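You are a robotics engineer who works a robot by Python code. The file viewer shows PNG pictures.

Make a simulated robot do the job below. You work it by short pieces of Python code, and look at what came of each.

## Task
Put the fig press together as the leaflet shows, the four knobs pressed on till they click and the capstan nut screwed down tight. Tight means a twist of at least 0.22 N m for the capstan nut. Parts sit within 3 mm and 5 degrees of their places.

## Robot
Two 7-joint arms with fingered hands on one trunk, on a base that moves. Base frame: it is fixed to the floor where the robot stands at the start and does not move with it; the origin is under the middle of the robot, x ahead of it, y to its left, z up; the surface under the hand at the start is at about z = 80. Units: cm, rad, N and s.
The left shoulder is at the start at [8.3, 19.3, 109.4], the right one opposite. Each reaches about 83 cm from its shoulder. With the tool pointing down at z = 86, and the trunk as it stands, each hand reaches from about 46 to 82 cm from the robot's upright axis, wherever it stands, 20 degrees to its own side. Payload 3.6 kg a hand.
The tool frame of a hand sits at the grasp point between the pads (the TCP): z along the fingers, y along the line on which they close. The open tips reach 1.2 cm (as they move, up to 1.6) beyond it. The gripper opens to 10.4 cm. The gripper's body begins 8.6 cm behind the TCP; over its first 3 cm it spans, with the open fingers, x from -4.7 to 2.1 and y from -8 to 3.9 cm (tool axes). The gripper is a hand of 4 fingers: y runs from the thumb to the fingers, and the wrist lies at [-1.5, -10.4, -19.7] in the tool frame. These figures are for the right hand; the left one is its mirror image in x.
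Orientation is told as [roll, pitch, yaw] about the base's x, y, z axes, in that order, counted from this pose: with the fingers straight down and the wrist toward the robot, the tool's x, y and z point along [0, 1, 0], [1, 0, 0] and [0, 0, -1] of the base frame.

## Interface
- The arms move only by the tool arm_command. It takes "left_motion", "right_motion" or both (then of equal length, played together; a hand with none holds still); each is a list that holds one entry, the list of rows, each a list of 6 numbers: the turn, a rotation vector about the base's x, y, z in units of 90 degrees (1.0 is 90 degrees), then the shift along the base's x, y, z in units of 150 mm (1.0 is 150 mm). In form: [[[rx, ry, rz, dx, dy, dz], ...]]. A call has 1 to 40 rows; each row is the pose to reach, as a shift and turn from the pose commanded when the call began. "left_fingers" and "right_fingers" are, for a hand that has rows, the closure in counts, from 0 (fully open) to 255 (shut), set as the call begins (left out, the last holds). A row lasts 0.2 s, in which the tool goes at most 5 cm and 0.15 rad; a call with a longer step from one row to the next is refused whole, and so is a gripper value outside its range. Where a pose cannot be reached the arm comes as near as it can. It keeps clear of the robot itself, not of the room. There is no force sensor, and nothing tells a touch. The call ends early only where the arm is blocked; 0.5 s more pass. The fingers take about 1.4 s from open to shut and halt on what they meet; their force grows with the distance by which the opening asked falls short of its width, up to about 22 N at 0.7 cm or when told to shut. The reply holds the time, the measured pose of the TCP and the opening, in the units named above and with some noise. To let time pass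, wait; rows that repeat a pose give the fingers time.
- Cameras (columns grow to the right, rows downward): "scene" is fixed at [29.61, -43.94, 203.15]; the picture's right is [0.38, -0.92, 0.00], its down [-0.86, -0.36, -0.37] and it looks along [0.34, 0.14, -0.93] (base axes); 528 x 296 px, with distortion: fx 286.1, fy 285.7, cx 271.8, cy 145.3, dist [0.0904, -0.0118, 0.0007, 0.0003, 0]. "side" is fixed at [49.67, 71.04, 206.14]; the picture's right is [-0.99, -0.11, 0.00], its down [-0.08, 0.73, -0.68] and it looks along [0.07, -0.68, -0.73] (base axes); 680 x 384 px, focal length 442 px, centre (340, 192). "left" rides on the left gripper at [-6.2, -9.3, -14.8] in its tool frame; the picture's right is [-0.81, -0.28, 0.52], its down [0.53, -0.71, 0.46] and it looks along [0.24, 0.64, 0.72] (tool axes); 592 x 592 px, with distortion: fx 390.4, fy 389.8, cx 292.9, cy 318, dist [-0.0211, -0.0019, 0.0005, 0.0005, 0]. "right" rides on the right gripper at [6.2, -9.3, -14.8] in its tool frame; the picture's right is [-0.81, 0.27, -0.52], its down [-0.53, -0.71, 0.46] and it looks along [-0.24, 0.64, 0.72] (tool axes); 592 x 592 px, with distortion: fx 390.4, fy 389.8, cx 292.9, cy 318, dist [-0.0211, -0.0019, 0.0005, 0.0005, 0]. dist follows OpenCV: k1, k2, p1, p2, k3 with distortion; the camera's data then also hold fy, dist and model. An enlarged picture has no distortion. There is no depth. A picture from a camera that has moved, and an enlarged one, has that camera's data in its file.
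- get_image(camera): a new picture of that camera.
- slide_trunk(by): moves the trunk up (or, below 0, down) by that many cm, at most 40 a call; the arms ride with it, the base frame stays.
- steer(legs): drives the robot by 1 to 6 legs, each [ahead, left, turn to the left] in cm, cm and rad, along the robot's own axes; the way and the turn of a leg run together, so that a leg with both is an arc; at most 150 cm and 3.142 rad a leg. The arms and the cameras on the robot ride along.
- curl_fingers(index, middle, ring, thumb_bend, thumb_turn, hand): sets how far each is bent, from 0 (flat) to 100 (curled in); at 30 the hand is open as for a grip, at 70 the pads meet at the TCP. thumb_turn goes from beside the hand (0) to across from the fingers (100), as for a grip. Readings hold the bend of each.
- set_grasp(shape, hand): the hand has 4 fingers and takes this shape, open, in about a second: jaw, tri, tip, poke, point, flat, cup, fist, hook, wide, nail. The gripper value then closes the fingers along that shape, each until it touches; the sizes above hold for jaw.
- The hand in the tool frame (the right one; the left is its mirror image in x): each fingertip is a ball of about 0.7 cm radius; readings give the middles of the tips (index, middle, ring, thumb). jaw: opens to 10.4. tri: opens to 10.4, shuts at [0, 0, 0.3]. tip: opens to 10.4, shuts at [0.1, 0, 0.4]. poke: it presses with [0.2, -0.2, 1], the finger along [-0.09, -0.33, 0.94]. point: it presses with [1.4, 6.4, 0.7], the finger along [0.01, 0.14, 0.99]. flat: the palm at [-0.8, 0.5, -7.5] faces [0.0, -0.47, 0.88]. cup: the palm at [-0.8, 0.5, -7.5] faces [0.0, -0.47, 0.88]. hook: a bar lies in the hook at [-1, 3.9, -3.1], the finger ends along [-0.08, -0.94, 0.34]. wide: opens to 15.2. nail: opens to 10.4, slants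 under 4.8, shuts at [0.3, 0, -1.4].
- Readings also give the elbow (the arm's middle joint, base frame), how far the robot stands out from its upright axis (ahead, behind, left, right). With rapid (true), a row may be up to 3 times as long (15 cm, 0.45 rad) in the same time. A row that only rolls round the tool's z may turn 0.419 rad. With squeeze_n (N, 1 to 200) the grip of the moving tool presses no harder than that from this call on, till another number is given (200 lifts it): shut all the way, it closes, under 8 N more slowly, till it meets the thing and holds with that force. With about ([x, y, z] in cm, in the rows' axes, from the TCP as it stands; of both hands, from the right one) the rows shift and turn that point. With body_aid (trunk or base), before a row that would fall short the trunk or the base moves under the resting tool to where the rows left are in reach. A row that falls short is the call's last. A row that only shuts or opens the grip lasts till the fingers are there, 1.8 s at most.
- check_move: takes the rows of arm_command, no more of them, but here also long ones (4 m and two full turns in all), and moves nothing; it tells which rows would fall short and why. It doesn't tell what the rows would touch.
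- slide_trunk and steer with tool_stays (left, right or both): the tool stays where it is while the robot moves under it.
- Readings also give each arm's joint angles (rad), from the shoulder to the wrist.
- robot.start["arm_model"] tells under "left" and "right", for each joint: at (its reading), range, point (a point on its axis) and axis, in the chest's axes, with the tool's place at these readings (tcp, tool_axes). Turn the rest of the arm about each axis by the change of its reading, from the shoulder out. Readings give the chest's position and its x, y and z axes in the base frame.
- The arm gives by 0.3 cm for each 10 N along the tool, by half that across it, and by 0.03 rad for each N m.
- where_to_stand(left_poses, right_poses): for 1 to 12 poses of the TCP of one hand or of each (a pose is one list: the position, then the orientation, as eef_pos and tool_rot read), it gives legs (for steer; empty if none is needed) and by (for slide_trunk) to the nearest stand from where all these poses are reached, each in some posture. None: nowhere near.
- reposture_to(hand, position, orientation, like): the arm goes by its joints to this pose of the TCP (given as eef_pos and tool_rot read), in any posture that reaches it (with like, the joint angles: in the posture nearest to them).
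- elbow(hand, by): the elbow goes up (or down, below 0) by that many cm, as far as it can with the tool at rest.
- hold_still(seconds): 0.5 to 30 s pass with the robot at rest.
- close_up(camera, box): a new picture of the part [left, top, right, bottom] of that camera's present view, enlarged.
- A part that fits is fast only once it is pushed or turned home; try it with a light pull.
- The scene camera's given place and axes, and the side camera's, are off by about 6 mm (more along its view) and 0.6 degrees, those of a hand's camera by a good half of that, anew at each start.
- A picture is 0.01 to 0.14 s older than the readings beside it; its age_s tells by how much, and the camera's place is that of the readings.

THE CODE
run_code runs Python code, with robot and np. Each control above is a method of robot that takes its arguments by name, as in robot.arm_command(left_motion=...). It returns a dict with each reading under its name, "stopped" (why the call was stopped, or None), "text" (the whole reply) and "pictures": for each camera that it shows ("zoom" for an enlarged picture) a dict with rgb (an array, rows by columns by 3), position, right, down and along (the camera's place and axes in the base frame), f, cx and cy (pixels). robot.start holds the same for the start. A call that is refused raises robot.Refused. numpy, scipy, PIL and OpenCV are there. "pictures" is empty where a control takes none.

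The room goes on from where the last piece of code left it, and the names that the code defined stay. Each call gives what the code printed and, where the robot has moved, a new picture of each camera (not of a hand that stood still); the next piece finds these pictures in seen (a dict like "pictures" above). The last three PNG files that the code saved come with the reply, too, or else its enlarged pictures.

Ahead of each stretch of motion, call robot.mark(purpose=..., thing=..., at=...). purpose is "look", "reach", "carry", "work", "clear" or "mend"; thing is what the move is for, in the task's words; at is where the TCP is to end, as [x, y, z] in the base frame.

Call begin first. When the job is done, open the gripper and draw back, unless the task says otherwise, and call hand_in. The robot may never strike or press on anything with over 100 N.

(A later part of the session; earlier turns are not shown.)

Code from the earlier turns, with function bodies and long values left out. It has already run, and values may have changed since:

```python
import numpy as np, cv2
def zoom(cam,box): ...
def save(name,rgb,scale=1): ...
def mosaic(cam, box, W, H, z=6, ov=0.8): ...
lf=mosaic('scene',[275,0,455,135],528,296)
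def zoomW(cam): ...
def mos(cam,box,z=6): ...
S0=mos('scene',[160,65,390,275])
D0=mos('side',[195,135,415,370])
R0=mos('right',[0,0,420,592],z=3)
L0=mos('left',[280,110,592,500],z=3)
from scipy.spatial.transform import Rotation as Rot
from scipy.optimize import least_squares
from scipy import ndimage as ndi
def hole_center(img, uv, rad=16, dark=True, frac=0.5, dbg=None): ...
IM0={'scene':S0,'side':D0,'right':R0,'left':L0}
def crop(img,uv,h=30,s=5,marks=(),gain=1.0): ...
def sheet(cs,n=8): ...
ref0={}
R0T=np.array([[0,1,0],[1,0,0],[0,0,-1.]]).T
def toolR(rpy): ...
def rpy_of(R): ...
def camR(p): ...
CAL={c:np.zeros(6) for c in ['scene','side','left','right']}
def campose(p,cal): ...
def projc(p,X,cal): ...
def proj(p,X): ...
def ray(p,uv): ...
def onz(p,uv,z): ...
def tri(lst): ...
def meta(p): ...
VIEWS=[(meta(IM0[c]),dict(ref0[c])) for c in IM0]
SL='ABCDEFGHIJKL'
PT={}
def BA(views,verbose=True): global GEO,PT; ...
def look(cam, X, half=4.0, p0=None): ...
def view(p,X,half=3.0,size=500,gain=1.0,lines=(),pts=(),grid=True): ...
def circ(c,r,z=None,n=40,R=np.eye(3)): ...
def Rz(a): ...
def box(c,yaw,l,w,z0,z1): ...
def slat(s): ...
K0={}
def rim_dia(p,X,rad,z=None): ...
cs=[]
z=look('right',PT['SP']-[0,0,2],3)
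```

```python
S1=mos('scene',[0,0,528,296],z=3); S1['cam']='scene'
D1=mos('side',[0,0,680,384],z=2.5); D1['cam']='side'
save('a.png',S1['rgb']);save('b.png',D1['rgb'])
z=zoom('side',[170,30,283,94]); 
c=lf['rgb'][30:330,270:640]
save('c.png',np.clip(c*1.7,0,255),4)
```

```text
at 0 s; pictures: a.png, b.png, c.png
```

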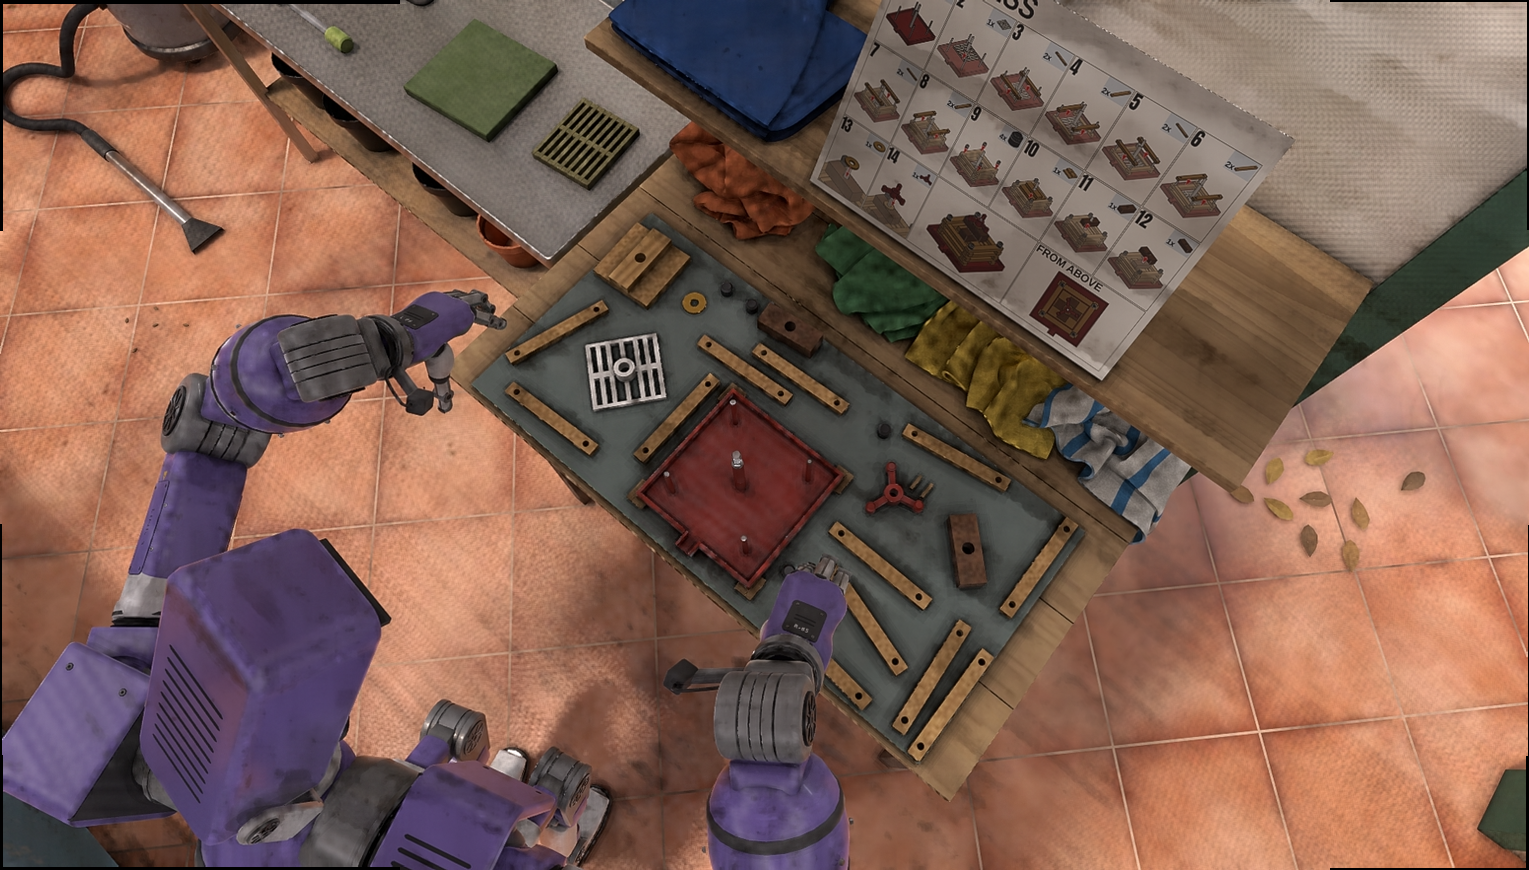

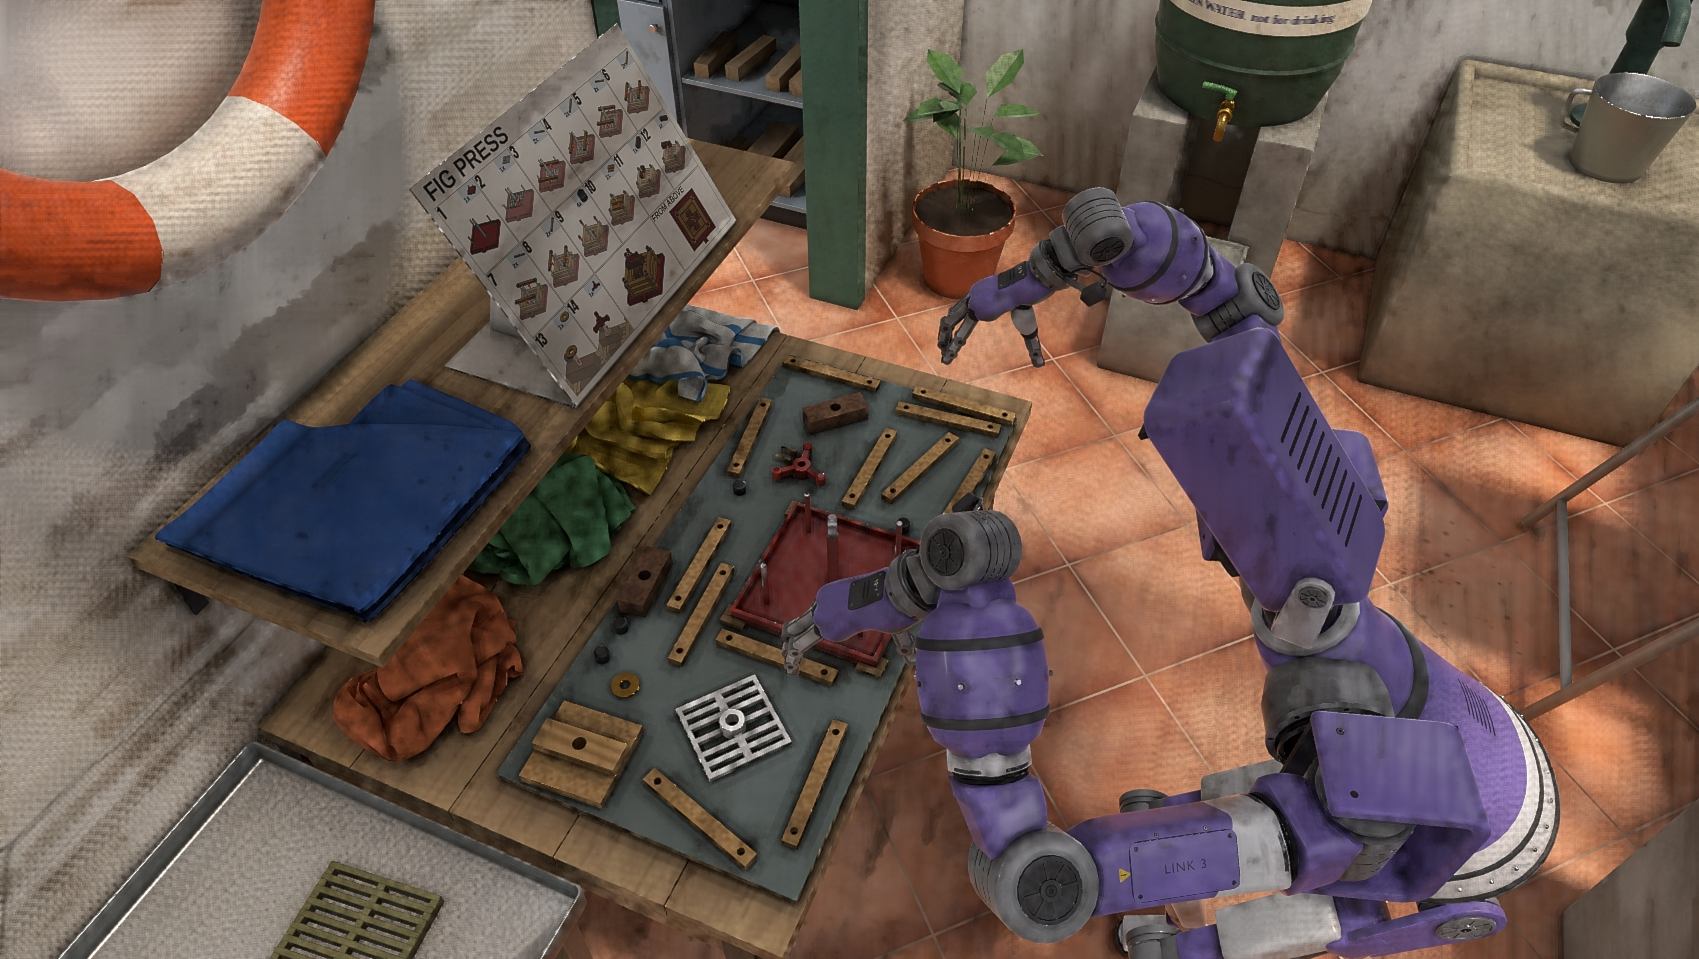

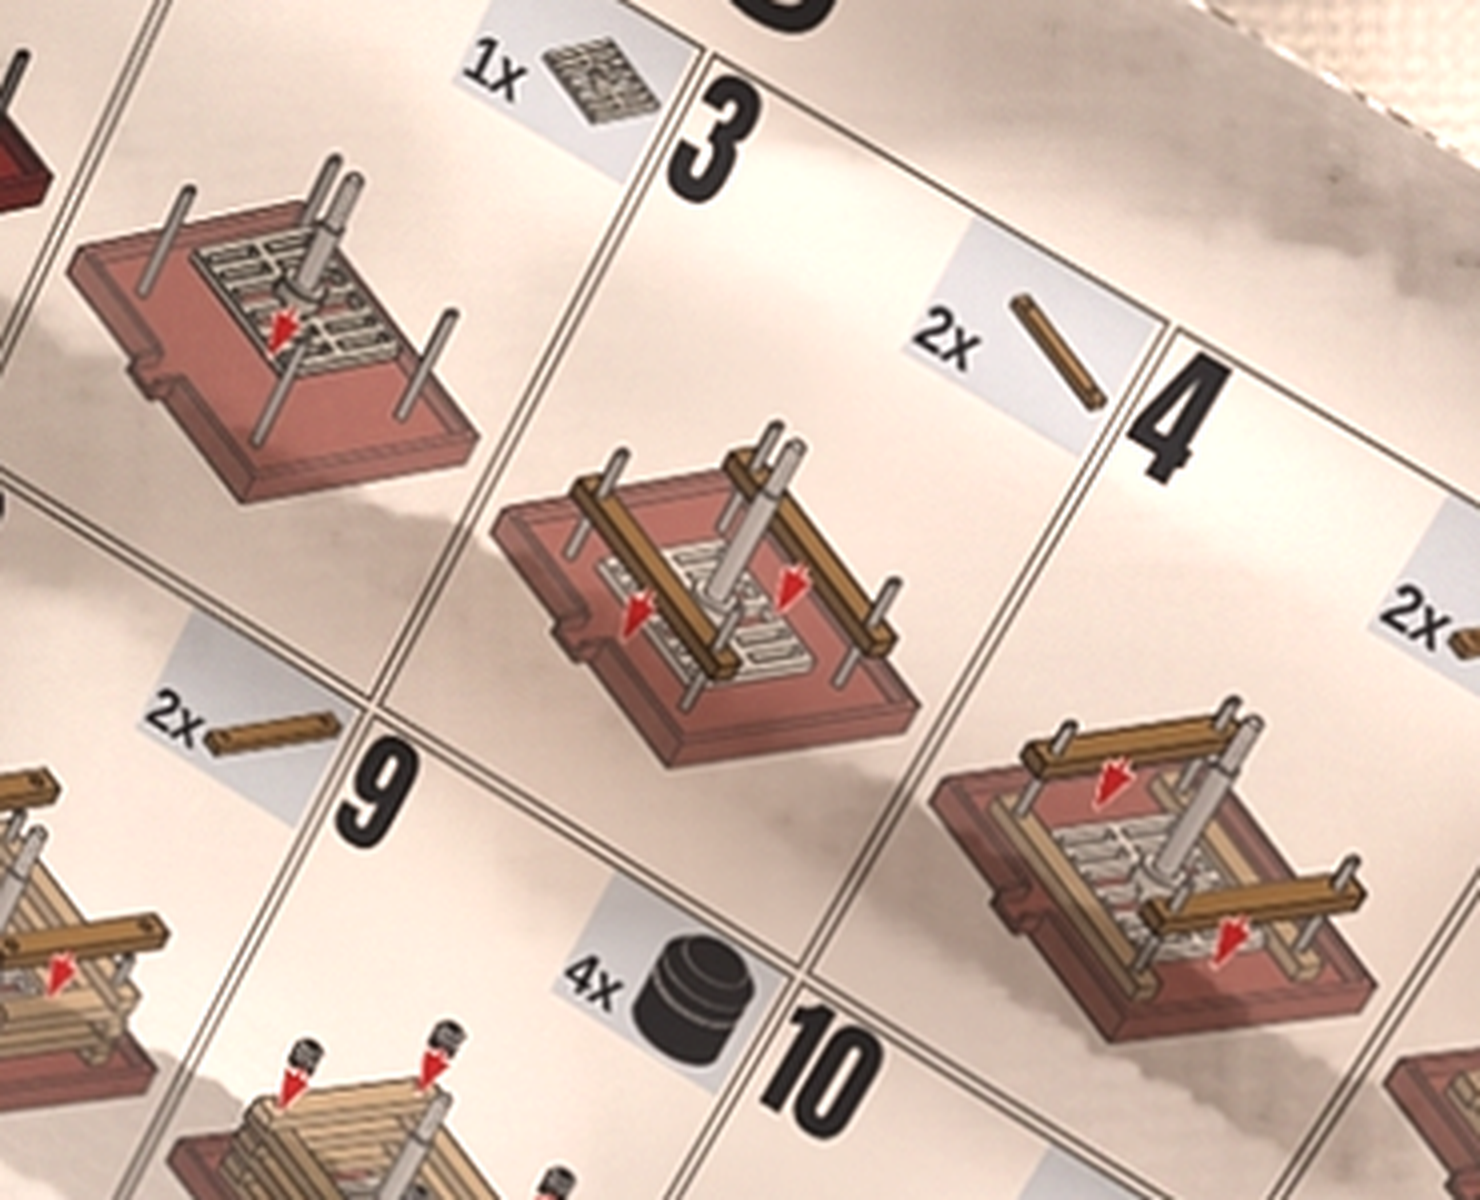

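```python
YAW=np.radians(-17.12); CEN=np.array([61.748,-23.99,0])
def uv_(X): return (np.asarray(X)-CEN)@Rz(YAW)     # press frame
def W_(q): return np.asarray(q,float)@Rz(YAW).T+CEN
def T(n,*l):
    X,e=tri([(p,np.array(u,float)) for p,u in l]); print(n,X.round(2),uv_(X).round(2),e); return X
g1=T('grate1',(S0,(265,313)),(D0,(536,1062)),(L0,(255,738)))
g2=T('grate2',(S0,(407,291)),(D0,(453,891)),(L0,(378,528)))
g3=T('grate3',(S0,(426,416)),(D0,(642,811)),(L0,(626,595)))
g4=T('grate4',(S0,(280,442)),(D0,(731,970)),(L0,(494,844)))
for a,b in [(g1,g2),(g2,g3),(g3,g4),(g4,g1)]: print(np.linalg.norm(a-b),np.degrees(np.arctan2(*(b-a)[[1,0]])))
T('shelfL',(S1,(586,40)),(D1,(381,657)))
T('shelfR',(S1,(1240,483)),(D1,(797,166)))
T('tabNL',(S1,(451,374)),(D1,(783,955)))
T('tabNR',(S1,(949,797)),(D1,(1031,404)))
T('tray FL',(S0,(562,401)),(D0,(586,655)),(L0,(765,366)))
T('tray FR',(S0,(781,573)),(D0,(742,396)),(R0,(710,908)))
T('tray NL',(S0,(367,610)),(D0,(936,776)))
T('tray NR',(S0,(592,797)),(R0,(322,1206)))
T('head',(S1,(388,620)),(D1,(1144,430)))
p1=T('plate c',(S0,(387,235)),(D0,(376,932)),(L0,(282,512)))
p2=T('plate c',(S0,(473,140)),(D0,(190,873)),(L0,(236,350)))
p3=T('plate c',(S0,(283,163)),(D0,(275,1115)),(L0,(80,595)))
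for a,b in [(p1,p2),(p1,p3)]: print(np.linalg.norm(a-b),np.degrees(np.arctan2(*(b-a)[[1,0]])))
b1=T('blk2',(S0,(991,655)),(D0,(773,201)));b2=T('blk2',(S0,(1048,652)),(D0,(757,171)));b3=T('blk2',(S0,(1067,793)),(D0,(896,134)));b4=T('blk2',(S0,(1009,797)),(D0,(915,166)))
for a,b in [(b1,b2),(b2,b3),(b3,b4),(b4,b1)]: print(np.linalg.norm(a-b),np.degrees(np.arctan2(*(b-a)[[1,0]])))
for n,l in {'k1':[(L0,(393,284.5)),(D0,(272.7,752))],'k4':[(R0,(498,1168.5)),(S0,(672,760))]}.items(): T(n,*l)
for k in ['plate','blk1','blk2','grate','nut','wash']: print(k,uv_(PT[k]))
for s in SL: c,y=slat(s); print(s,uv_(c),np.degrees(y-YAW).round(1))
```

```text
grate1 [73.56  7.7  81.71] [ 1.96 33.77 81.71] [array([-0.7,  1.2]), array([-2.4, -1.2]), array([-0.1,  0.7])]
grate2 [79.73 -1.7  81.68] [10.62 26.6  81.68] [array([-0.2, -0.2]), array([-0.1,  0.2]), array([ 0.6, -0.2])]
grate3 [70.48 -7.73 81.73] [ 3.56 18.11 81.73] [array([-0.2,  1.2]), array([-1.2, -1.1]), array([-1.5,  0.5])]
grate4 [64.25  1.56 81.81] [-5.13 25.16 81.81] [array([-0.1,  1. ]), array([-1. , -0.7]), array([-1.4,  0.3])]
11.245253731342425 -56.72613972963102
11.043358931630662 -146.89171243996338
11.186811836249197 123.81581151899188
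11.149444335669468 33.41391088394272
shelfL [102.07  14.58 114.37] [ 27.18  48.74 114.37] [array([-0.1,  0.3]), array([-0.4, -0.2])]
shelfR [ 73.46 -78.85 114.56] [ 27.34 -48.98 114.56] [array([-2.8,  4. ]), array([-2.8, -1.9])]
tabNL [62.   26.47 78.24] [-14.62  48.3   78.24] [array([-0.2,  0.3]), array([-0.5, -0.2])]
tabNR [ 33.33 -66.27  79.48] [-14.71 -48.77  79.48] [array([-0.6,  1.1]), array([-1. , -0.2])]
tray FL [ 75.22 -17.    82.93] [10.81 10.65 82.93] [array([-1.4,  0.3]), array([-2.8, -1. ]), array([3.6, 1.2])]
tray FR [ 68.79 -37.43  83.04] [ 10.69 -10.77  83.04] [array([-0.5,  0.1]), array([-0.3, -0.1]), array([0.5, 0.4])]
tray NL [ 54.53 -10.69  83.06] [-10.82  10.59  83.06] [array([-0.7,  1. ]), array([-1.5, -0.5])]
tray NR [ 48.47 -31.1   82.65] [-10.6  -10.71  82.65] [array([-0.2, -0.2]), array([0.4, 0.4])]
head [ 27.72  -9.23 129.52] [-36.86   4.09 129.52] [array([ 7.8, -9.3]), array([9.7, 0.9])]
plate c [83.14  1.56 82.42] [12.93 30.71 82.42] [array([0.1, 2. ]), array([-1. , -0.3]), array([-2.1, -1. ])]
plate c [93.86 -0.98 82.55] [23.92 31.45 82.55] [array([-0.5, -0.6]), array([-0.8, -1.6]), array([1.1, 1.9])]
plate c [85.89 12.23 82.36] [12.41 41.72 82.36] [array([-0.3,  1.7]), array([-1.7, -0.4]), array([-0.9, -0.7])]
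11.016164551116676 -13.313236768011427
11.020200587661753 75.58557470673092
blk2 [ 68.65 -53.62  84.21] [ 15.32 -26.29  84.21] [array([ 1.4, -2.3]), array([2.7, 1.2])]
blk2 [ 70.45 -57.37  83.38] [ 18.15 -29.34  83.38] [array([-0.4,  0.7]), array([-0.8, -0.4])]
blk2 [ 61.35 -61.73  83.51] [ 10.73 -36.19  83.51] [array([ 0.5, -0.9]), array([1. , 0.4])]
blk2 [ 59.57 -58.04  84.06] [  7.94 -33.19  84.06] [array([ 1.8, -3. ]), array([3.4, 1.4])]
4.238420097374224 -64.28002994825795
10.093612813527058 -154.38057504191485
4.1340558791683994 115.76575701895091
10.097154757695169 25.956196996999243
k1 [91.33 -8.93 82.57] [23.84 23.1  82.57] [array([-0.1,  0.3]), array([-0.1, -0.2])]
k4 [ 53.11 -35.38  81.98] [ -4.9  -13.43  81.98] [array([-1.9, -2.7]), array([1.2, 1.3])]
plate [18.244 36.767 84.122]
blk1 [24.228 10.534 83.812]
blk2 [ 13.135 -31.206  83.815]
grate [ 2.729 25.928 83.034]
nut [ 13.144 -18.11   83.225]
wash [18.677 25.885 81.331]
A [ 0.828 38.701 82.214] 163.1
B [-10.192  29.02   82.214] -87.2
C [ 2.083 14.434 82.214] 180.0
D [14.646 11.835 82.214] -86.9
E [19.026  4.265 82.214] -87.3
F [ 23.901 -21.812  82.214] -81.6
G [  3.65  -22.896  82.214] -90.9
H [ -3.571 -25.948  82.214] -106.9
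I [-11.7   -24.58   82.214] -95.3
J [ -3.866 -37.716  82.214] 184.0
K [ -5.148 -41.8    82.214] 179.9
L [ 18.043 -40.596  82.214] 180.2
at 0 s; pictures: none, as the robot has not moved
```

```python
AM=robot.start['arm_model']
def rotm(ax,a):
    K=np.array([[0,-ax[2],ax[1]],[ax[2],0,-ax[0]],[-ax[1],ax[0],0]]); return np.eye(3)+np.sin(a)*K+(1-np.cos(a))*K@K
MD={h:dict(at=np.array(AM[h]['at']),rng=np.array(AM[h]['range']),pt=np.array(AM[h]['point']),ax=np.array(AM[h]['axis'])/np.linalg.norm(AM[h]['axis'],axis=1)[:,None],tcp=np.array(AM[h]['tcp']),R=Rot.from_matrix(np.array(AM[h]['tool_axes']).T).as_matrix()) for h in('left','right')}
def fk(h,q,full=False):
    m=MD[h];R=np.eye(3);t=np.zeros(3);P=[];A=[]
    for i in range(7):
        P.append(R@m['pt'][i]+t);A.append(R@m['ax'][i])
        Ri=rotm(m['ax'][i],q[i]-m['at'][i]); t=t+R@(m['pt'][i]-Ri@m['pt'][i]); R=R@Ri
    p=R@m['tcp']+t; Rt=R@m['R']
    return (p,Rt,np.array(P),np.array(A)) if full else (p,Rt)
def ik(h,p,R,q0,it=60,marg=0.05):
    m=MD[h];q=np.array(q0,float);lo,hi=m['rng'][:,0]+marg,m['rng'][:,1]-marg
    for k in range(it):
        pp,RR,P,A=fk(h,q,True)
        e=np.r_[(p-pp)/30,Rot.from_matrix(R@RR.T).as_rotvec()]
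        if np.linalg.norm(e)<1e-3: break
        J=np.vstack([np.cross(A,pp-P).T/30,A.T]); w=np.ones(7)
        for _ in range(3):
            Jw=J*w; dq=w*(Jw.T@np.linalg.solve(Jw@Jw.T+1e-3*np.eye(6),e))
            bad=((q<=lo+1e-6)&(dq<0))|((q>=hi-1e-6)&(dq>0))
            if not bad.any(): break
            w[bad]=0
        q=np.clip(q+dq*min(1,0.4/(np.abs(dq).max()+1e-9)),lo,hi)
    return q,np.linalg.norm(e)
for h in MD:
    m=MD[h]; 
    ds=[]
    for e in np.linspace(0.03,2.51,12):
        q=m['at'].copy();q[3]=e; P=fk(h,q,True)[2]; ds.append(np.linalg.norm(P[5]-P[1]))
    print(np.round(ds,1))
def PP(u,v,z,yaw): 
    X=W_([u,v,z]); return [float(X[0]),float(X[1]),float(z),0,0,float(np.radians(yaw)+YAW)]
LP=[PP(2.7,25.9,83,0),PP(0.8,38.7,82.3,-107),PP(-10.2,29,82.3,3),PP(2.1,14.4,82.3,-90),PP(19,4.3,82.3,3),PP(18.2,36.8,84,-87),PP(24.2,10.5,83.5,0),PP(23.8,23.1,82.3,0),PP(0,7,84,-90),PP(-7,0,83,0),PP(7,0,83,0)]
RP=[PP(23.9,-21.8,82.3,8),PP(-11.7,-24.6,82.3,-5),PP(-5.1,-41.8,82.3,90),PP(18,-40.6,82.3,90),PP(0,-7,84,90),PP(-7,0,83,0),PP(7,0,83,0),PP(13,-31,83.5,-45),PP(0,0,97,0),PP(-7,0,93,0)]
r=robot.where_to_stand(left_poses=LP,right_poses=RP); print(r['text'])
r=robot.where_to_stand(left_poses=LP); print(r['text'])
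r=robot.where_to_stand(right_poses=RP); print(r['text'])
```

```text
[60.1 60.3 59.7 58.3 56.2 53.4 50.  45.9 41.2 36.  30.3 24.3]
[60.1 60.3 59.7 58.3 56.2 53.4 50.  45.9 41.2 36.  30.3 24.3]
legs: None
by: None
legs: [[37.5, -7.5, 0.0], [0.0, 0.0, -0.524]]
by: 20.0
legs: [[15.0, -37.5, 0.0]]
by: 10.0
at 0 s; pictures: scene, side
```

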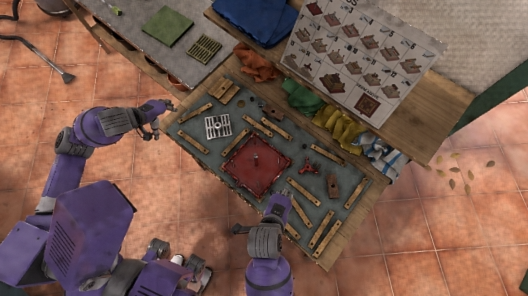

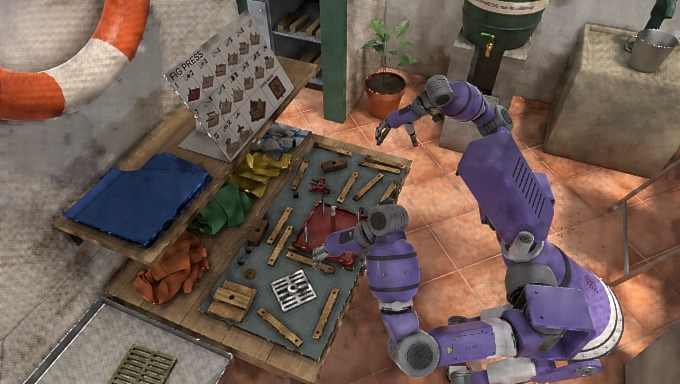

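```python
def chest_at(ub,vb,dz,head=0,pitch=np.arcsin(0.5444),fx=6.35):
    Rb=Rz(YAW+head); return W_([ub,vb,0])+Rb@[fx,0,110.4+dz], Rb@Rot.from_euler('y',pitch).as_matrix()
def TR(yaw,roll=0,pitch=0):
    # yaw (deg) in the press frame; roll = lean about the closing axis, pitch about tool x
    return Rz(YAW+np.radians(yaw))@Rot.from_euler('xy',[np.radians(roll),np.radians(pitch)]).as_matrix()@R0T
rng=np.random.default_rng(0)
SEEDS={h:[MD[h]['at'],MD['left' if h=='right' else 'right']['at']*[1,1,-1,1,-1,1,1]]+[MD[h]['rng'][:,0]+rng.random(7)*(MD[h]['rng'][:,1]-MD[h]['rng'][:,0]) for _ in range(4)] for h in MD}
def reach(h,X,R,ch,marg=0.1,seeds=None):
    p=ch[1].T@(X-ch[0]); Rr=ch[1].T@R
    for q0 in seeds or SEEDS[h]:
        q,e=ik(h,p,Rr,q0,marg=marg)
        if e<2e-3: return q
    return None
tests={'left':{'grate':(2.7,25.9,82.8,30),'A':(0.8,38.7,82.3,-107),'B':(-10.2,29,82.3,3),'C':(2.1,14.4,82.3,-90),'E':(19,4.3,82.3,3),'plate+':(18.2,36.8,84,93),'plate-':(18.2,36.8,84,-87),'blk1':(24.2,10.5,83.5,0),'k1':(23.8,23.1,82.3,0),'Ls':(0,7,84,-90),'Lh':(0,7,99,-90),'N':(-7,0,83,0),'Nh':(-7,0,99,0),'Fa':(7,3,83,0),'Ch':(0,0,100,0),'Ch90':(0,0,100,-90)},
'right':{'F':(23.9,-21.8,82.3,8),'I':(-11.7,-24.6,82.3,-5),'K':(-5.1,-41.8,82.3,90),'L+':(18,-40.6,82.3,90),'L-':(18,-40.6,82.3,-90),'Rs':(0,-7,84,90),'Rh':(0,-7,99,90),'N':(-7,0,83,0),'Nh':(-7,0,99,0),'Fa':(7,-3,83,0),'blk2':(13,-31,83.5,-47),'Ch':(0,0,100,0),'Ls':(0,7,84,-90)}}
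for ub in(-50,-47,-44,-41):
  for dz in (0,6,12,18):
    ch=chest_at(ub,0,dz)
    print(ub,dz,{h:[k for k,t in tests[h].items() if reach(h,W_(t[:3]),TR(t[3]),ch) is None] for h in tests})
```

```text
-50 0 {'left': ['B', 'plate-'], 'right': ['I', 'L+']}
-50 6 {'left': ['plate+', 'plate-'], 'right': ['I', 'L+', 'L-']}
-50 12 {'left': ['plate+', 'plate-'], 'right': ['L+', 'L-', 'Rs', 'Ls']}
-50 18 {'left': ['A', 'plate+', 'plate-', 'blk1', 'k1'], 'right': ['F', 'L+', 'L-', 'Rs', 'Ls']}
-47 0 {'left': ['B', 'plate-'], 'right': ['I', 'L+']}
-47 6 {'left': ['B', 'plate-'], 'right': ['I', 'L+']}
-47 12 {'left': ['plate-'], 'right': ['I', 'L+']}
-47 18 {'left': ['plate+', 'plate-'], 'right': ['L+', 'L-', 'Ls']}
-44 0 {'left': ['B', 'plate-', 'N'], 'right': ['I', 'L+', 'N']}
-44 6 {'left': ['B', 'plate-', 'Nh'], 'right': ['I', 'L+', 'Nh']}
-44 12 {'left': ['B', 'plate-', 'Nh'], 'right': ['I', 'L+', 'Nh']}
-44 18 {'left': ['plate-'], 'right': ['L+']}
-41 0 {'left': ['B', 'N', 'Nh'], 'right': ['I', 'L+', 'N', 'Nh']}
-41 6 {'left': ['B', 'N', 'Nh'], 'right': ['I', 'L+', 'N', 'Nh']}
-41 12 {'left': ['B', 'plate-', 'Nh'], 'right': ['I', 'L+', 'Nh']}
-41 18 {'left': ['plate-', 'Nh'], 'right': ['L+', 'Nh']}
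at 0 s; pictures: none, as the robot has not moved
```

```python
LAST=dict(robot.start)
def show(r,keys=('left','right')):
    global LAST
    if 'left_eef_pos' in r: LAST=r
    print('t',r.get('time_s'),'stopped',r.get('stopped'))
    for h in keys:
        print(h,r[h+'_eef_pos'],r[h+'_tool_rot'],'w',r[h+'_width'],'q',r[h+'_joint angles'])
robot.mark(purpose='reach',thing='grate',at=[72.0,0.0,90.0])
r=robot.slide_trunk(by=12,tool_stays='both'); LAST=r; print(r['text'])
```

```text
time_s: 2.5
left_eef_pos: [55.83, 7.02, 110.77]
left_tool_rot: [0.0, 0.001, 0.002]
left_width: 10.37
left_shape: jaw
left_bend: [30.0, 30.0, 30.0, 30.0, 97.0]
left_fingertips: [[-0.62, 5.75, 0.34], [1.12, 5.89, 0.4], [2.82, 5.99, -0.02], [-0.01, -5.86, 0.17]]
left_joint angles: [1.773, 0.48, -0.993, 1.799, 0.855, -1.787, 1.012]
left_elbow: [34.2, 31.82, 116.87]
right_eef_pos: [42.42, -39.93, 111.33]
right_tool_rot: [0.001, 0.001, 0.0]
right_width: 10.38
right_shape: jaw
right_bend: [30.0, 30.0, 30.0, 30.0, 97.0]
right_fingertips: [[0.7, 5.78, 0.34], [-1.07, 5.88, 0.39], [-2.73, 5.85, -0.08], [-0.07, -5.85, 0.19]]
right_joint angles: [0.424, 1.368, 0.485, 2.077, 1.351, -1.51, 0.405]
right_elbow: [8.42, -49.92, 116.46]
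trunk travel left (down, up): [-44.5, 9.1]
robot x, y, heading: [0.32, -0.0, 0.001]
stands out: [63.4, 26.0, 38.8, 56.9]
chest position: [4.11, 0.03, 122.17]
chest axes: [[0.9142, 0.0, -0.4054], [0.0, 1.0, 0.0], [0.4054, 0.0, 0.9142]]
at 3 s; pictures: scene, side
```

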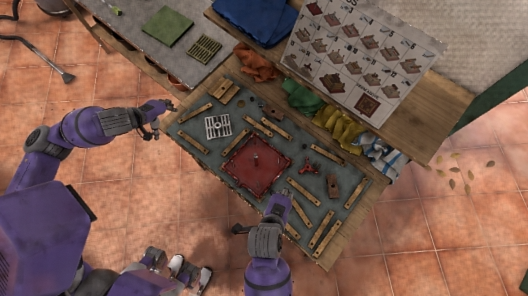

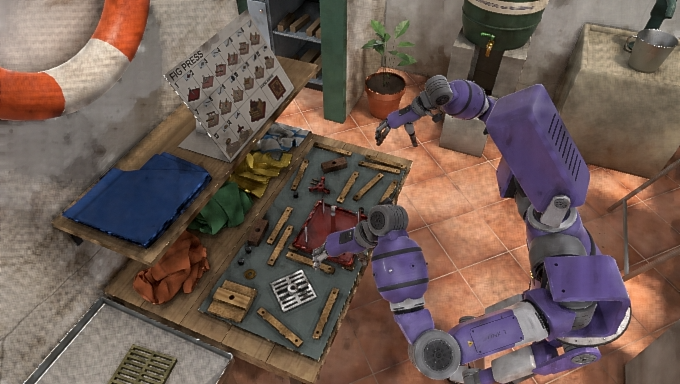

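```python
tests['right']['I']=(-12,-27.6,82.3,-5); tests['left']['B']=(-10.2,30.5,82.3,3)
for ub in(-47,-46,-45,-44,-43):
  for vb in (-2,0):
    ch=chest_at(ub,vb,11.77,pitch=np.arcsin(0.4054),fx=3.79)
    print(ub,vb,{h:[k for k,t in tests[h].items() if reach(h,W_(t[:3]),TR(t[3]),ch,marg=0.08) is None] for h in tests})
print(uv_([0.32,0,0]))
```

```text
-47 -2 {'left': ['plate+', 'plate-'], 'right': ['L+', 'L-', 'Ls']}
-47 0 {'left': ['plate+', 'plate-'], 'right': ['L+', 'L-']}
-46 -2 {'left': ['plate+', 'plate-'], 'right': ['L+', 'L-', 'Ls']}
-46 0 {'left': ['plate+', 'plate-'], 'right': ['L+', 'L-']}
-45 -2 {'left': ['plate-'], 'right': ['L+', 'Ls']}
-45 0 {'left': ['plate-'], 'right': ['L+']}
-44 -2 {'left': ['plate-'], 'right': ['I', 'L+', 'Ls']}
-44 0 {'left': ['plate-'], 'right': ['L+']}
-43 -2 {'left': ['plate-', 'Nh'], 'right': ['I', 'L+']}
-43 0 {'left': ['plate-'], 'right': ['I', 'L+']}
[-65.768   4.844   0.   ]
at 3 s; pictures: none, as the robot has not moved
```

```python
r=robot.steer(legs=[[20.4,-7.97,-0.2998]]); LAST=r; print(r['text'])
print(uv_(r['robot x, y, heading'][:2]+[0]))
```

```text
time_s: 4.6
left_eef_pos: [74.92, -20.65, 110.9]
left_tool_rot: [0.001, 0.0, -0.294]
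left_width: 10.37
left_shape: jaw
left_bend: [30.0, 30.0, 30.0, 30.0, 97.0]
left_fingertips: [[-0.62, 5.75, 0.34], [1.12, 5.89, 0.4], [2.82, 5.99, -0.02], [-0.01, -5.86, 0.17]]
left_joint angles: [1.775, 0.48, -0.991, 1.801, 0.857, -1.789, 1.012]
left_elbow: [61.73, 9.34, 116.89]
right_eef_pos: [48.58, -61.64, 111.4]
right_tool_rot: [0.0, -0.003, -0.295]
right_width: 10.38
right_shape: jaw
right_bend: [30.0, 30.0, 30.0, 30.0, 97.0]
right_fingertips: [[0.7, 5.78, 0.34], [-1.07, 5.88, 0.39], [-2.73, 5.85, -0.08], [-0.07, -5.85, 0.19]]
right_joint angles: [0.426, 1.37, 0.485, 2.077, 1.351, -1.51, 0.407]
right_elbow: [13.25, -61.71, 116.58]
trunk travel left (down, up): [-44.4, 9.2]
robot x, y, heading: [19.4, -11.33, -0.294]
stands out: [63.5, 26.0, 38.7, 57.0]
chest position: [23.55, -12.26, 122.23]
chest axes: [[0.8747, -0.2651, -0.4058], [0.2902, 0.957, 0.0003], [0.3883, -0.118, 0.914]]
[-44.198  -0.367   0.   ]
at 5 s; pictures: scene, right, left, side
```

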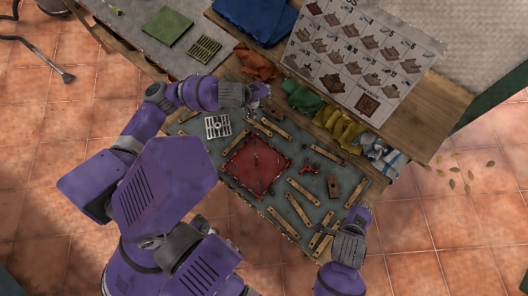

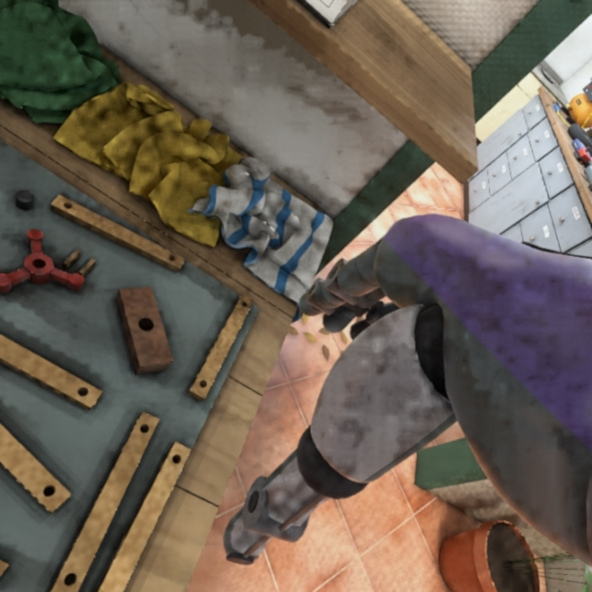

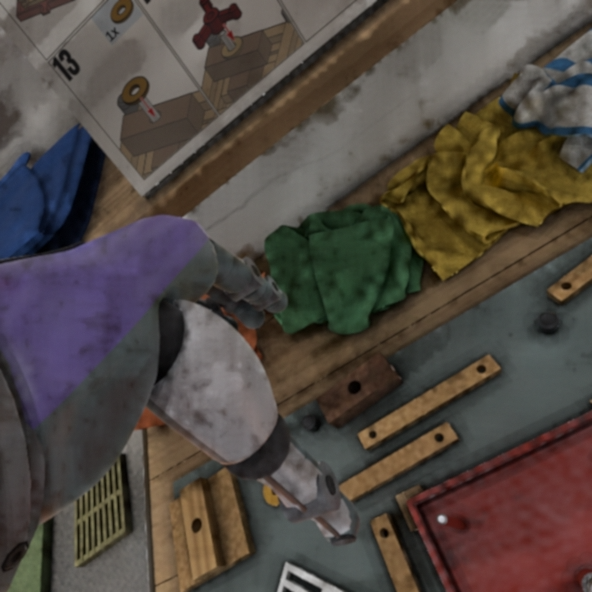

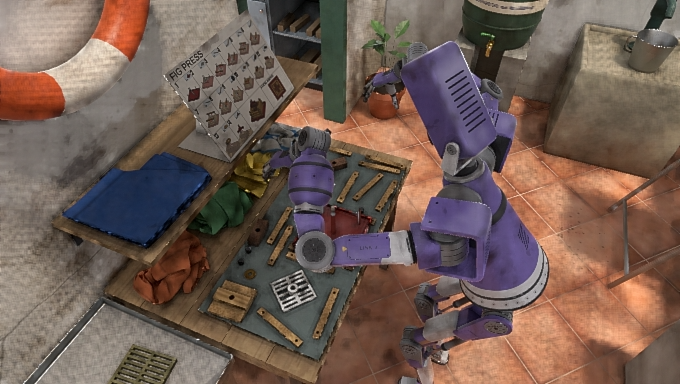

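```python
def fitcurves(p,curves,search=6,sig=0.8,cap=None):
    # image shift that best lays the projected curves on colour edges
    U=[];N=[]
    for c in curves:
        u=proj(p,c); t=np.gradient(u,axis=0); n=np.c_[t[:,1],-t[:,0]]; n/=np.linalg.norm(n,axis=1)[:,None]+1e-9
        U.append(u);N.append(n)
    U=np.vstack(U);N=np.vstack(N)
    lo=np.floor(U.min(0)-search-6).astype(int); hi=np.ceil(U.max(0)+search+6).astype(int)
    H,W=p['rgb'].shape[:2]
    if lo.min()<0 or hi[0]>W or hi[1]>H: return None,0
    im=np.sqrt(p['rgb'][lo[1]:hi[1],lo[0]:hi[0]].astype(np.float32))*16
    gx=[ndi.gaussian_filter(im[...,k],sig,order=(0,1)) for k in range(3)]; gy=[ndi.gaussian_filter(im[...,k],sig,order=(1,0)) for k in range(3)]
    def sc(D):
        P=U[None]-lo+D[:,None]; co=[P[...,1].ravel(),P[...,0].ravel()]; s=0
        for k in range(3):
            g=ndi.map_coordinates(gx[k],co,order=1).reshape(P.shape[:2])*N[:,0]+ndi.map_coordinates(gy[k],co,order=1).reshape(P.shape[:2])*N[:,1]; s=s+g*g
        return (s**0.35).mean(1)
    d=np.zeros(2)
    for rg,st in((search,max(0.5,search/16)),(1.0,0.1)):
        g=np.arange(-rg,rg+1e-6,st); D=np.stack(np.meshgrid(g,g),-1).reshape(-1,2)+d; s=sc(D); d=D[s.argmax()]
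    return d,s.max()
def pxcm(p,X):
    C,R=campose(p,CAL[p['cam']]); return p['f']/((np.asarray(X)-C)@R)[2]
def pincurves(X): return [circ(X,0.25),circ(X,0.4,X[2]-0.15)]
def findpin(p,X,srch=0.3,sp=False):
    k=pxcm(p,X); d,s=fitcurves(p,[circ(X,0.5)] if sp else pincurves(X),search=srch*k,sig=max(0.7,k/50))
    return None if d is None else proj(p,X)+d
for cam in IM0:
    for k in('P1','P2','P3','P4','SP'):
        if k in ref0[cam]: print(cam,k,(findpin(IM0[cam],PT[k],sp=k=='SP')-ref0[cam][k]).round(1),end='; ')
print()
HOLER={**{s+i:0.475 for s in SL for i in '01'},'plate':0.87,'blk1':0.87,'blk2':0.87,'grate':0.87,'nut':0.62,'wash':0.68}
def findhole(p,X,r,srch=0.6,Rm=np.eye(3)):
    k=pxcm(p,X)
    if k<=0: return None
    d,s=fitcurves(p,[circ(X,r,R=Rm)],search=srch*k,sig=max(0.8,k/40))
    if d is None: return None
    u=proj(p,X)+d; H,W=p['rgb'].shape[:2]
    try: c,(a,b,th),sd=hole_center(p,u,int(r*k*1.45+3))
    except Exception as e: return None
    e=cv2.fitEllipse(proj(p,circ(X,r,R=Rm)).astype(np.float32)); 
    if abs(a/e[1][0]-1)>0.12 or abs(b/e[1][1]-1)>0.1 or sd>0.025*k+0.15: return None
    return c-(np.array(e[0])-proj(p,X))
MOVED=set()
def autoobs(p,srch=0.6,pins=True):
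    o={}
    for n,r in HOLER.items():
        if n in MOVED or (len(n)==2 and n[0] in MOVED): continue
        u=findhole(p,PT[n],r,srch)
        if u is not None: o[n]=u
    return o
def obs_sheet(p,o,n=10):
    cs=[]
    for k,u in o.items():
        cc=crop(p,u,25,3,[u],1.3); cv2.putText(cc,p['cam'][:2]+k,(2,12),0,0.45,(255,255,255)); cs.append(cc)
    return cs
def full(cam,z=3,box=None):
    W,H=zoomW(cam); p=mosaic(cam,box or [0,0,W,H],W,H,z,ov=0.9 if box is None else 0.8); p['cam']=cam; return p
R1=full('right');L1=full('left')
oR=autoobs(R1,1.0);oL=autoobs(L1,1.0)
for p,o in((R1,oR),(L1,oL)):
    print({k:(onz(p,u,PT[k][2])-PT[k])[:2].round(2).tolist() for k,u in o.items()})
save('a.png',sheet(obs_sheet(R1,oR)+obs_sheet(L1,oL),10))
```

```text
scene P1 [-0.3  0. ]; scene P2 [ 0.1 -0.2]; scene P3 [-0.1 -0.4]; scene P4 [-0.2  0.3]; scene SP [-0.2  0.4]; side P1 [0.2 0.1]; side P2 [0.  0.1]; side P4 [ 0.4 -0.2]; side SP [-0.3  0.3]; right P1 [ 0.7 -0.5]; right P2 [-0.2 -0.1]; right P3 [-0.4  0.2]; right P4 [-0.4  0.3]; right SP [2.1 0.1]; left P1 [0.1 0.8]; 
{'F0': [0.47, 0.14], 'F1': [0.51, 0.09], 'G1': [0.43, 0.04], 'H1': [0.4, -0.01], 'J0': [0.45, 0.01], 'K0': [0.46, -0.01], 'L0': [0.52, 0.05], 'L1': [0.48, 0.04], 'blk2': [0.48, 0.06], 'nut': [0.44, 0.11]}
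{'C0': [0.19, -0.05], 'D1': [0.23, -0.05], 'E0': [0.22, -0.02], 'E1': [0.27, -0.06], 'F0': [0.3, -0.07], 'plate': [0.14, 0.03], 'blk1': [0.25, -0.0]}
at 5 s; pictures: a.png
```

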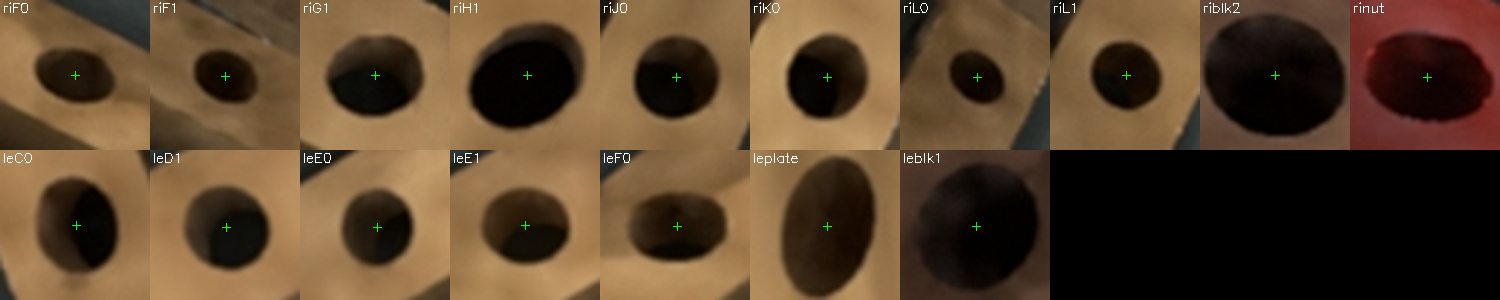

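```python
for p,o in VIEWS: p['ep']=0
DR=np.zeros(3)
def drift(p,d):
    q=dict(p); R=Rz(d[2]); c=np.array([61.7,-24,0])
    q['position']=R@(np.array(p['position'])-c)+c+[d[0],d[1],0]
    for k in('right','down','along'): q[k]=R@np.array(p[k])
    return q
from scipy.sparse import lil_matrix
SDV=(0.05,0.0015)
def BA(views,verbose=True):
    global PT,GEO,DR,YAW,CEN
    names=sorted({k for p,o in views for k in o})
    for n in names:
        if n not in PT:
            l=[(p,o[n]) for p,o in views if n in o]
            PT[n]=tri(l)[0] if len(l)>1 else onz(l[0][0],l[0][1],81)
    cams=list(CAL); hv=[i for i,(p,o) in enumerate(views) if p['cam'] in('left','right')]
    x0=np.concatenate([np.concatenate([CAL[c] for c in cams]),np.concatenate([PT[n] for n in names]),np.concatenate([views[i][0].get('dv0',np.zeros(6)) for i in hv]),GEO,DR])
    idx={n:i for i,n in enumerate(names)}
    def un(x):
        return {c:x[6*i:6*i+6] for i,c in enumerate(cams)},x[24:24+3*len(names)].reshape(-1,3),x[24+3*len(names):-6].reshape(-1,6),x[-6:-3],x[-3:]
    pre=[(list(o),[idx[k] for k in o],np.array([o[k] for k in o])) for p,o in views]
    def f(x,parts=False):
        cal,P,dv,g,dr=un(x); r=[];pr=[]
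        for i,(p,o) in enumerate(views):
            cc=cal[p['cam']]+(dv[hv.index(i)] if i in hv else 0)
            pp=drift(p,dr) if (i in hv and p.get('ep',1)==0) else p
            ks,ii,oo=pre[i]; e=projc(pp,P[ii],cc)-oo
            pr.append(dict(zip(ks,e)))
            sg=0.3 if p['cam'] in('scene','side') else 0.5*p['f']/1171
            r.append((e/sg).ravel())
        if parts: return pr
        for c in cams:
            s=(0.6,0.008) if c in('scene','side') else (0.2,0.004)
            r.append(cal[c][:3]/s[0]); r.append(cal[c][3:]/s[1])
        r.append((dv[:,:3]/SDV[0]).ravel()); r.append((dv[:,3:]/SDV[1]).ravel()); r.append(dr/[0.5,0.5,0.01])
        for s in SL:
            a,b=P[idx[s+'0']],P[idx[s+'1']]
            r.append([(a[2]-g[0])/0.01,(b[2]-g[0])/0.01,(np.linalg.norm(a-b)-g[1])/0.01])
        r.append([(P[idx[k]][2]-g[2])/0.01 for k in('P1','P2','P3','P4')]+[(g[1]-14)/0.02])
        return np.concatenate(r)
    s=least_squares(f,x0,loss='soft_l1',f_scale=2.0,x_scale='jac',max_nfev=15)
    cal,P,dv,g,DR=un(s.x)
    for c in cams: CAL[c]=cal[c].copy()
    for n in names: PT[n]=P[idx[n]].copy()
    for j,i in enumerate(hv): views[i][0]['dv0']=dv[j].copy()
    GEO=g
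    CEN=np.mean([PT['P%d'%i] for i in(1,2,3,4)],0)*[1,1,0]
    d=PT['P1']+PT['P2']-PT['P3']-PT['P4']; e=PT['P1']+PT['P3']-PT['P2']-PT['P4']
    YAW=(np.arctan2(d[1],d[0])+np.arctan2(e[1],e[0])-np.pi/2)/2
    if verbose:
        for c in cams: print(c,CAL[c][:3],np.degrees(CAL[c][3:]))
        print('g',g,'drift',DR,'cost',s.cost,'CEN',CEN,np.degrees(YAW))
        for i,(e,(p,o)) in enumerate(zip(f(s.x,True),views)):
            E=np.array(list(e.values())); print(i,p['cam'],len(o),'rms',np.sqrt((E**2).mean()).round(2),{k:v.round(1) for k,v in e.items() if np.abs(v).max()>1.5}, (dv[hv.index(i)][:3].round(2),(dv[hv.index(i)][3:]*1000).round(1)) if i in hv else '')
    return s
oL['P1']=findpin(L1,PT['P1']+[0.2,0,0])
VIEWS+=[(meta(R1),oR),(meta(L1),oL)]
s=BA(VIEWS)
```

```text
scene [-0.3    0.014  0.317] [-0.393  0.4   -0.296]
side [-0.064 -0.004  0.106] [0.127 0.115 0.198]
left [-0.131 -0.011 -0.303] [-0.071  0.239  0.14 ]
right [-0.013  0.051  0.299] [-0.077 -0.186 -0.13 ]
g [82.342 14.003 90.466] drift [ 0.259 -0.056  0.004] cost 22.52972530800233 CEN [ 61.936 -24.024   0.   ] -16.973244331340723
0 scene 33 rms 0.15 {} 
1 side 33 rms 0.08 {} 
2 right 20 rms 0.28 {} (array([-0.  , -0.02, -0.  ]), array([ 0.7, -0.6,  0.3]))
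3 left 14 rms 0.11 {} (array([ 0.  , -0.01, -0.03]), array([0.5, 0.4, 0.1]))
4 right 10 rms 0.09 {} (array([0.  , 0.03, 0.02]), array([-0.9,  0.2, -0.6]))
5 left 8 rms 0.08 {} (array([-0.01,  0.01,  0.02]), array([-0.7,  0.1,  0.2]))
at 5 s; pictures: none, as the robot has not moved
```

```python
def meas(h,r=None):
    r=r or LAST; return np.array(r[h+'_eef_pos'],float),toolR(r[h+'_tool_rot'])
CMD={h:meas(h) for h in('left','right')}
def rv(Ra,Rb): return Rot.from_matrix(Rb@Ra.T).as_rotvec()
def plan(start,wps,v=4.0,w=0.135,acc=1.6,blend=2.5,vend=None):
    """start (p,R); wps: list of (p,R[,vmax[,blend]]); returns list of poses, one per row"""
    P=[start[0]]+[np.array(x[0],float) for x in wps]; Rs=[start[1]]+[x[1] for x in wps]
    vm=[x[2] if len(x)>2 and x[2] else v for x in wps]; bl=[x[3] if len(x)>3 else blend for x in wps]
    K=v/w
    rvs=[np.zeros(3)]
    for R in Rs[1:]:
        a=rv(Rs[0],R); n=np.linalg.norm(a)
        if n>2.0:
            b=a*(1-2*np.pi/n)
            if np.linalg.norm(b-rvs[-1])<np.linalg.norm(a-rvs[-1]): a=b
        rvs.append(a)
    Q=[np.r_[p,K*r] for p,r in zip(P,rvs)]
    L=lambda d:np.maximum(np.linalg.norm(d[...,:3],axis=-1),np.linalg.norm(d[...,3:],axis=-1))
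    pts=[Q[0]];vs=[vm[0]]
    def line(a,b,vv):
        n=max(1,int(L(b-a)/0.05))
        for t in np.linspace(0,1,n+1)[1:]: pts.append(a+(b-a)*t);vs.append(vv)
    cur=Q[0]
    for i in range(1,len(Q)):
        if i<len(Q)-1 and bl[i-1]>0:
            l0,l1=L(Q[i]-Q[i-1]),L(Q[i+1]-Q[i])
            b0=min(bl[i-1],L(Q[i]-cur)*(1.0 if i>1 else 0.6),l0*0.6); b1=min(bl[i-1],l1*0.5)
            a=Q[i]-(Q[i]-Q[i-1])*b0/max(l0,1e-9); b=Q[i]+(Q[i+1]-Q[i])*b1/max(l1,1e-9)
            line(cur,a,vm[i-1]); n=max(2,int((b0+b1)/0.05))
            for t in np.linspace(0,1,n+1)[1:]: pts.append((1-t)**2*a+2*t*(1-t)*Q[i]+t*t*b); vs.append(vm[i-1] if t<0.5 else vm[i])
            cur=b
        else: line(cur,Q[i],vm[i-1]); cur=Q[i]
    pts=np.array(pts);vs=np.array(vs,float); ds=np.maximum(L(np.diff(pts,axis=0)),1e-9)
    vs[0]=min(vs[0],0.5); vs[-1]=min(vs[-1],vend or 0.4)
    for i in range(1,len(vs)): vs[i]=min(vs[i],np.sqrt(vs[i-1]**2+2*acc*ds[i-1]))
    for i in range(len(vs)-2,-1,-1): vs[i]=min(vs[i],np.sqrt(vs[i+1]**2+2*acc*ds[i]))
    t=np.r_[0,np.cumsum(ds/(0.5*(vs[1:]+vs[:-1])))]; n=max(1,int(np.ceil(t[-1]-0.05)))
    tt=np.linspace(0,t[-1],n+1)[1:]
    X=np.stack([np.interp(tt,t,pts[:,k]) for k in range(6)],1)
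    return [(x[:3],Rot.from_rotvec(x[3:]/K).as_matrix()@Rs[0]) for x in X]
def rows_of(h,poses):
    p0,R0_=CMD[h]; return [[float(a) for a in np.r_[rv(R0_,R)/(np.pi/2),(p-p0)/15]] for p,R in poses]
def check(h,poses):
    r=robot.check_move(**{h+'_motion':[rows_of(h,poses)]}); return r['text']
TIPLOG=[]
def run(left=None,right=None,lf=None,rf=None,quiet=False,**kw):
    global LAST,PICS
    d={'left':left,'right':right}; d={h:list(v) for h,v in d.items() if v is not None}
    n=max(len(v) for v in d.values()); a={}
    for h in d:
        d[h]+= [d[h][-1]]*(n-len(d[h])); a[h+'_motion']=[rows_of(h,d[h])]
    if lf is not None: a['left_fingers']=int(lf)
    if rf is not None: a['right_fingers']=int(rf)
    r=robot.arm_command(**a,**kw); LAST=r
    for h in d:
        CMD[h]=d[h][-1]; p,R=meas(h)
        TIPLOG.append((h,r[h+'_shape'],lf if h=='left' else rf,r[h+'_width'],r[h+'_fingertips']))
        if not quiet: print('%s n=%d t=%.1f pos(press)'%(h,n,r['time_s']),uv_(p).round(2),'err',((p-CMD[h][0])@Rz(YAW)).round(2),'rot err mrad',(rv(CMD[h][1],R)@Rz(YAW)*1000).round(0),'w',r[h+'_width'],'q',np.round(r[h+'_joint angles'],2))
    if r['stopped']: print('STOPPED',r['stopped'])
    extra=[l for l in r['text'].split('\n') if not any(l.startswith(k) for k in('time_s','left_','right_','trunk travel','robot x','stands out','chest '))]
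    if extra: print('NOTE',extra)
    return r
def grip(h,c,**kw): return run(**{h:[CMD[h]],('lf' if h=='left' else 'rf'):c},**kw)
def go(h,poses,c=None,**kw): return run(**{h:poses,('lf' if h=='left' else 'rf'):c},**kw)
def mark(purpose,thing,X): robot.mark(purpose=purpose,thing=thing,at=[round(float(x),1) for x in X])
def tips(h): return np.array(LAST[h+'_fingertips'])
def tipsW(h): p,R=meas(h); return tips(h)@R.T+p
G=PT['grate']; print(uv_(G))
Rg=TR(25.4,-30)
ps=plan(CMD['left'],[(G+[0,0,12],Rg,None,8),(G+[0,0,5],Rg)])
print(len(ps),check('left',ps))
print(check('left',[(G+[0,0,0],Rg),(G+[0,0,16],Rg),(W_([0,0,99]),TR(-25,-30)),(W_([0,0,84]),TR(-25,-30))]))
```

```text
[ 2.728 25.887 83.163]
11 every row is in reach
left fingertips at the last pose, as now bent (base frame): [[78.0, 0.2, 88.1], [77.9, 1.6, 87.2], [77.7, 3.3, 86.7], [66.3, -1.0, 87.9]]
every row is in reach
left fingertips at the last pose, as now bent (base frame): [[65.8, -28.4, 84.0], [66.9, -27.4, 83.0], [68.1, -26.2, 82.5], [57.5, -20.1, 83.8]]
at 5 s; pictures: scene, side
```

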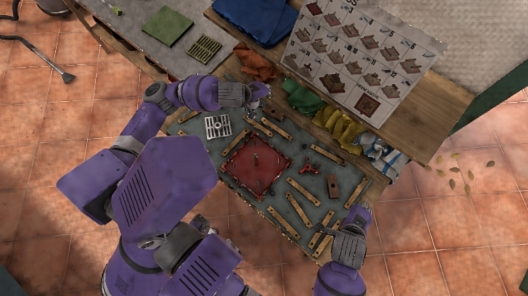

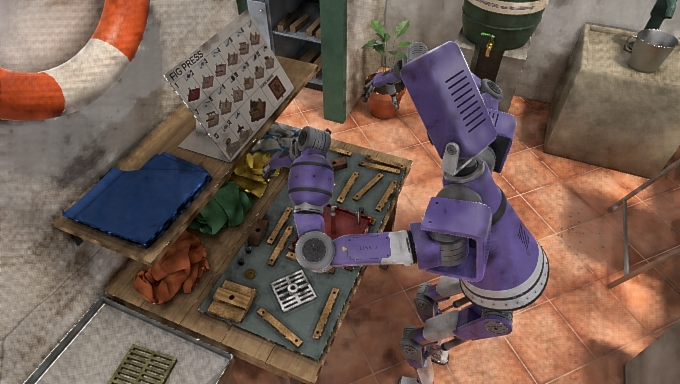

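```python
mark('reach','grate',G)
r=robot.set_grasp(shape='tip',hand='left'); LAST=r; print(r['left_bend'],r['left_fingertips'])
r=go('left',ps,c=125); print(r['left_bend'],r['left_fingertips']); print(uv_(tipsW('left')))
```

```text
[31.0, 92.0, 92.0, 30.0, 97.0] [[-0.07, 5.79, 0.3], [0.93, -0.46, -4.61], [2.5, -0.84, -5.11], [-0.01, -5.86, 0.17]]
left n=11 t=8.2 pos(press) [ 2.75 25.85 87.91] err [ 0.02 -0.04 -0.25] rot err mrad [ 1.  2. -1.] w 5.21 q [ 0.7   1.29 -0.75  2.13  0.45 -0.76  1.71]
NOTE ["left joints allow a turn about the tool's z of: [0.698, -2.094]"]
[49.0, 93.0, 95.0, 50.0, 100.0] [[0.01, 3.27, 0.4], [0.83, -0.43, -4.68], [2.54, -0.8, -5.45], [-0.02, -3.37, 0.33]]
[[ 5.783 27.078 87.555]
 [ 1.055 28.428 91.553]
 [-0.079 29.957 91.369]
 [-0.222 24.245 87.637]]
at 8 s; pictures: scene, left, side
```

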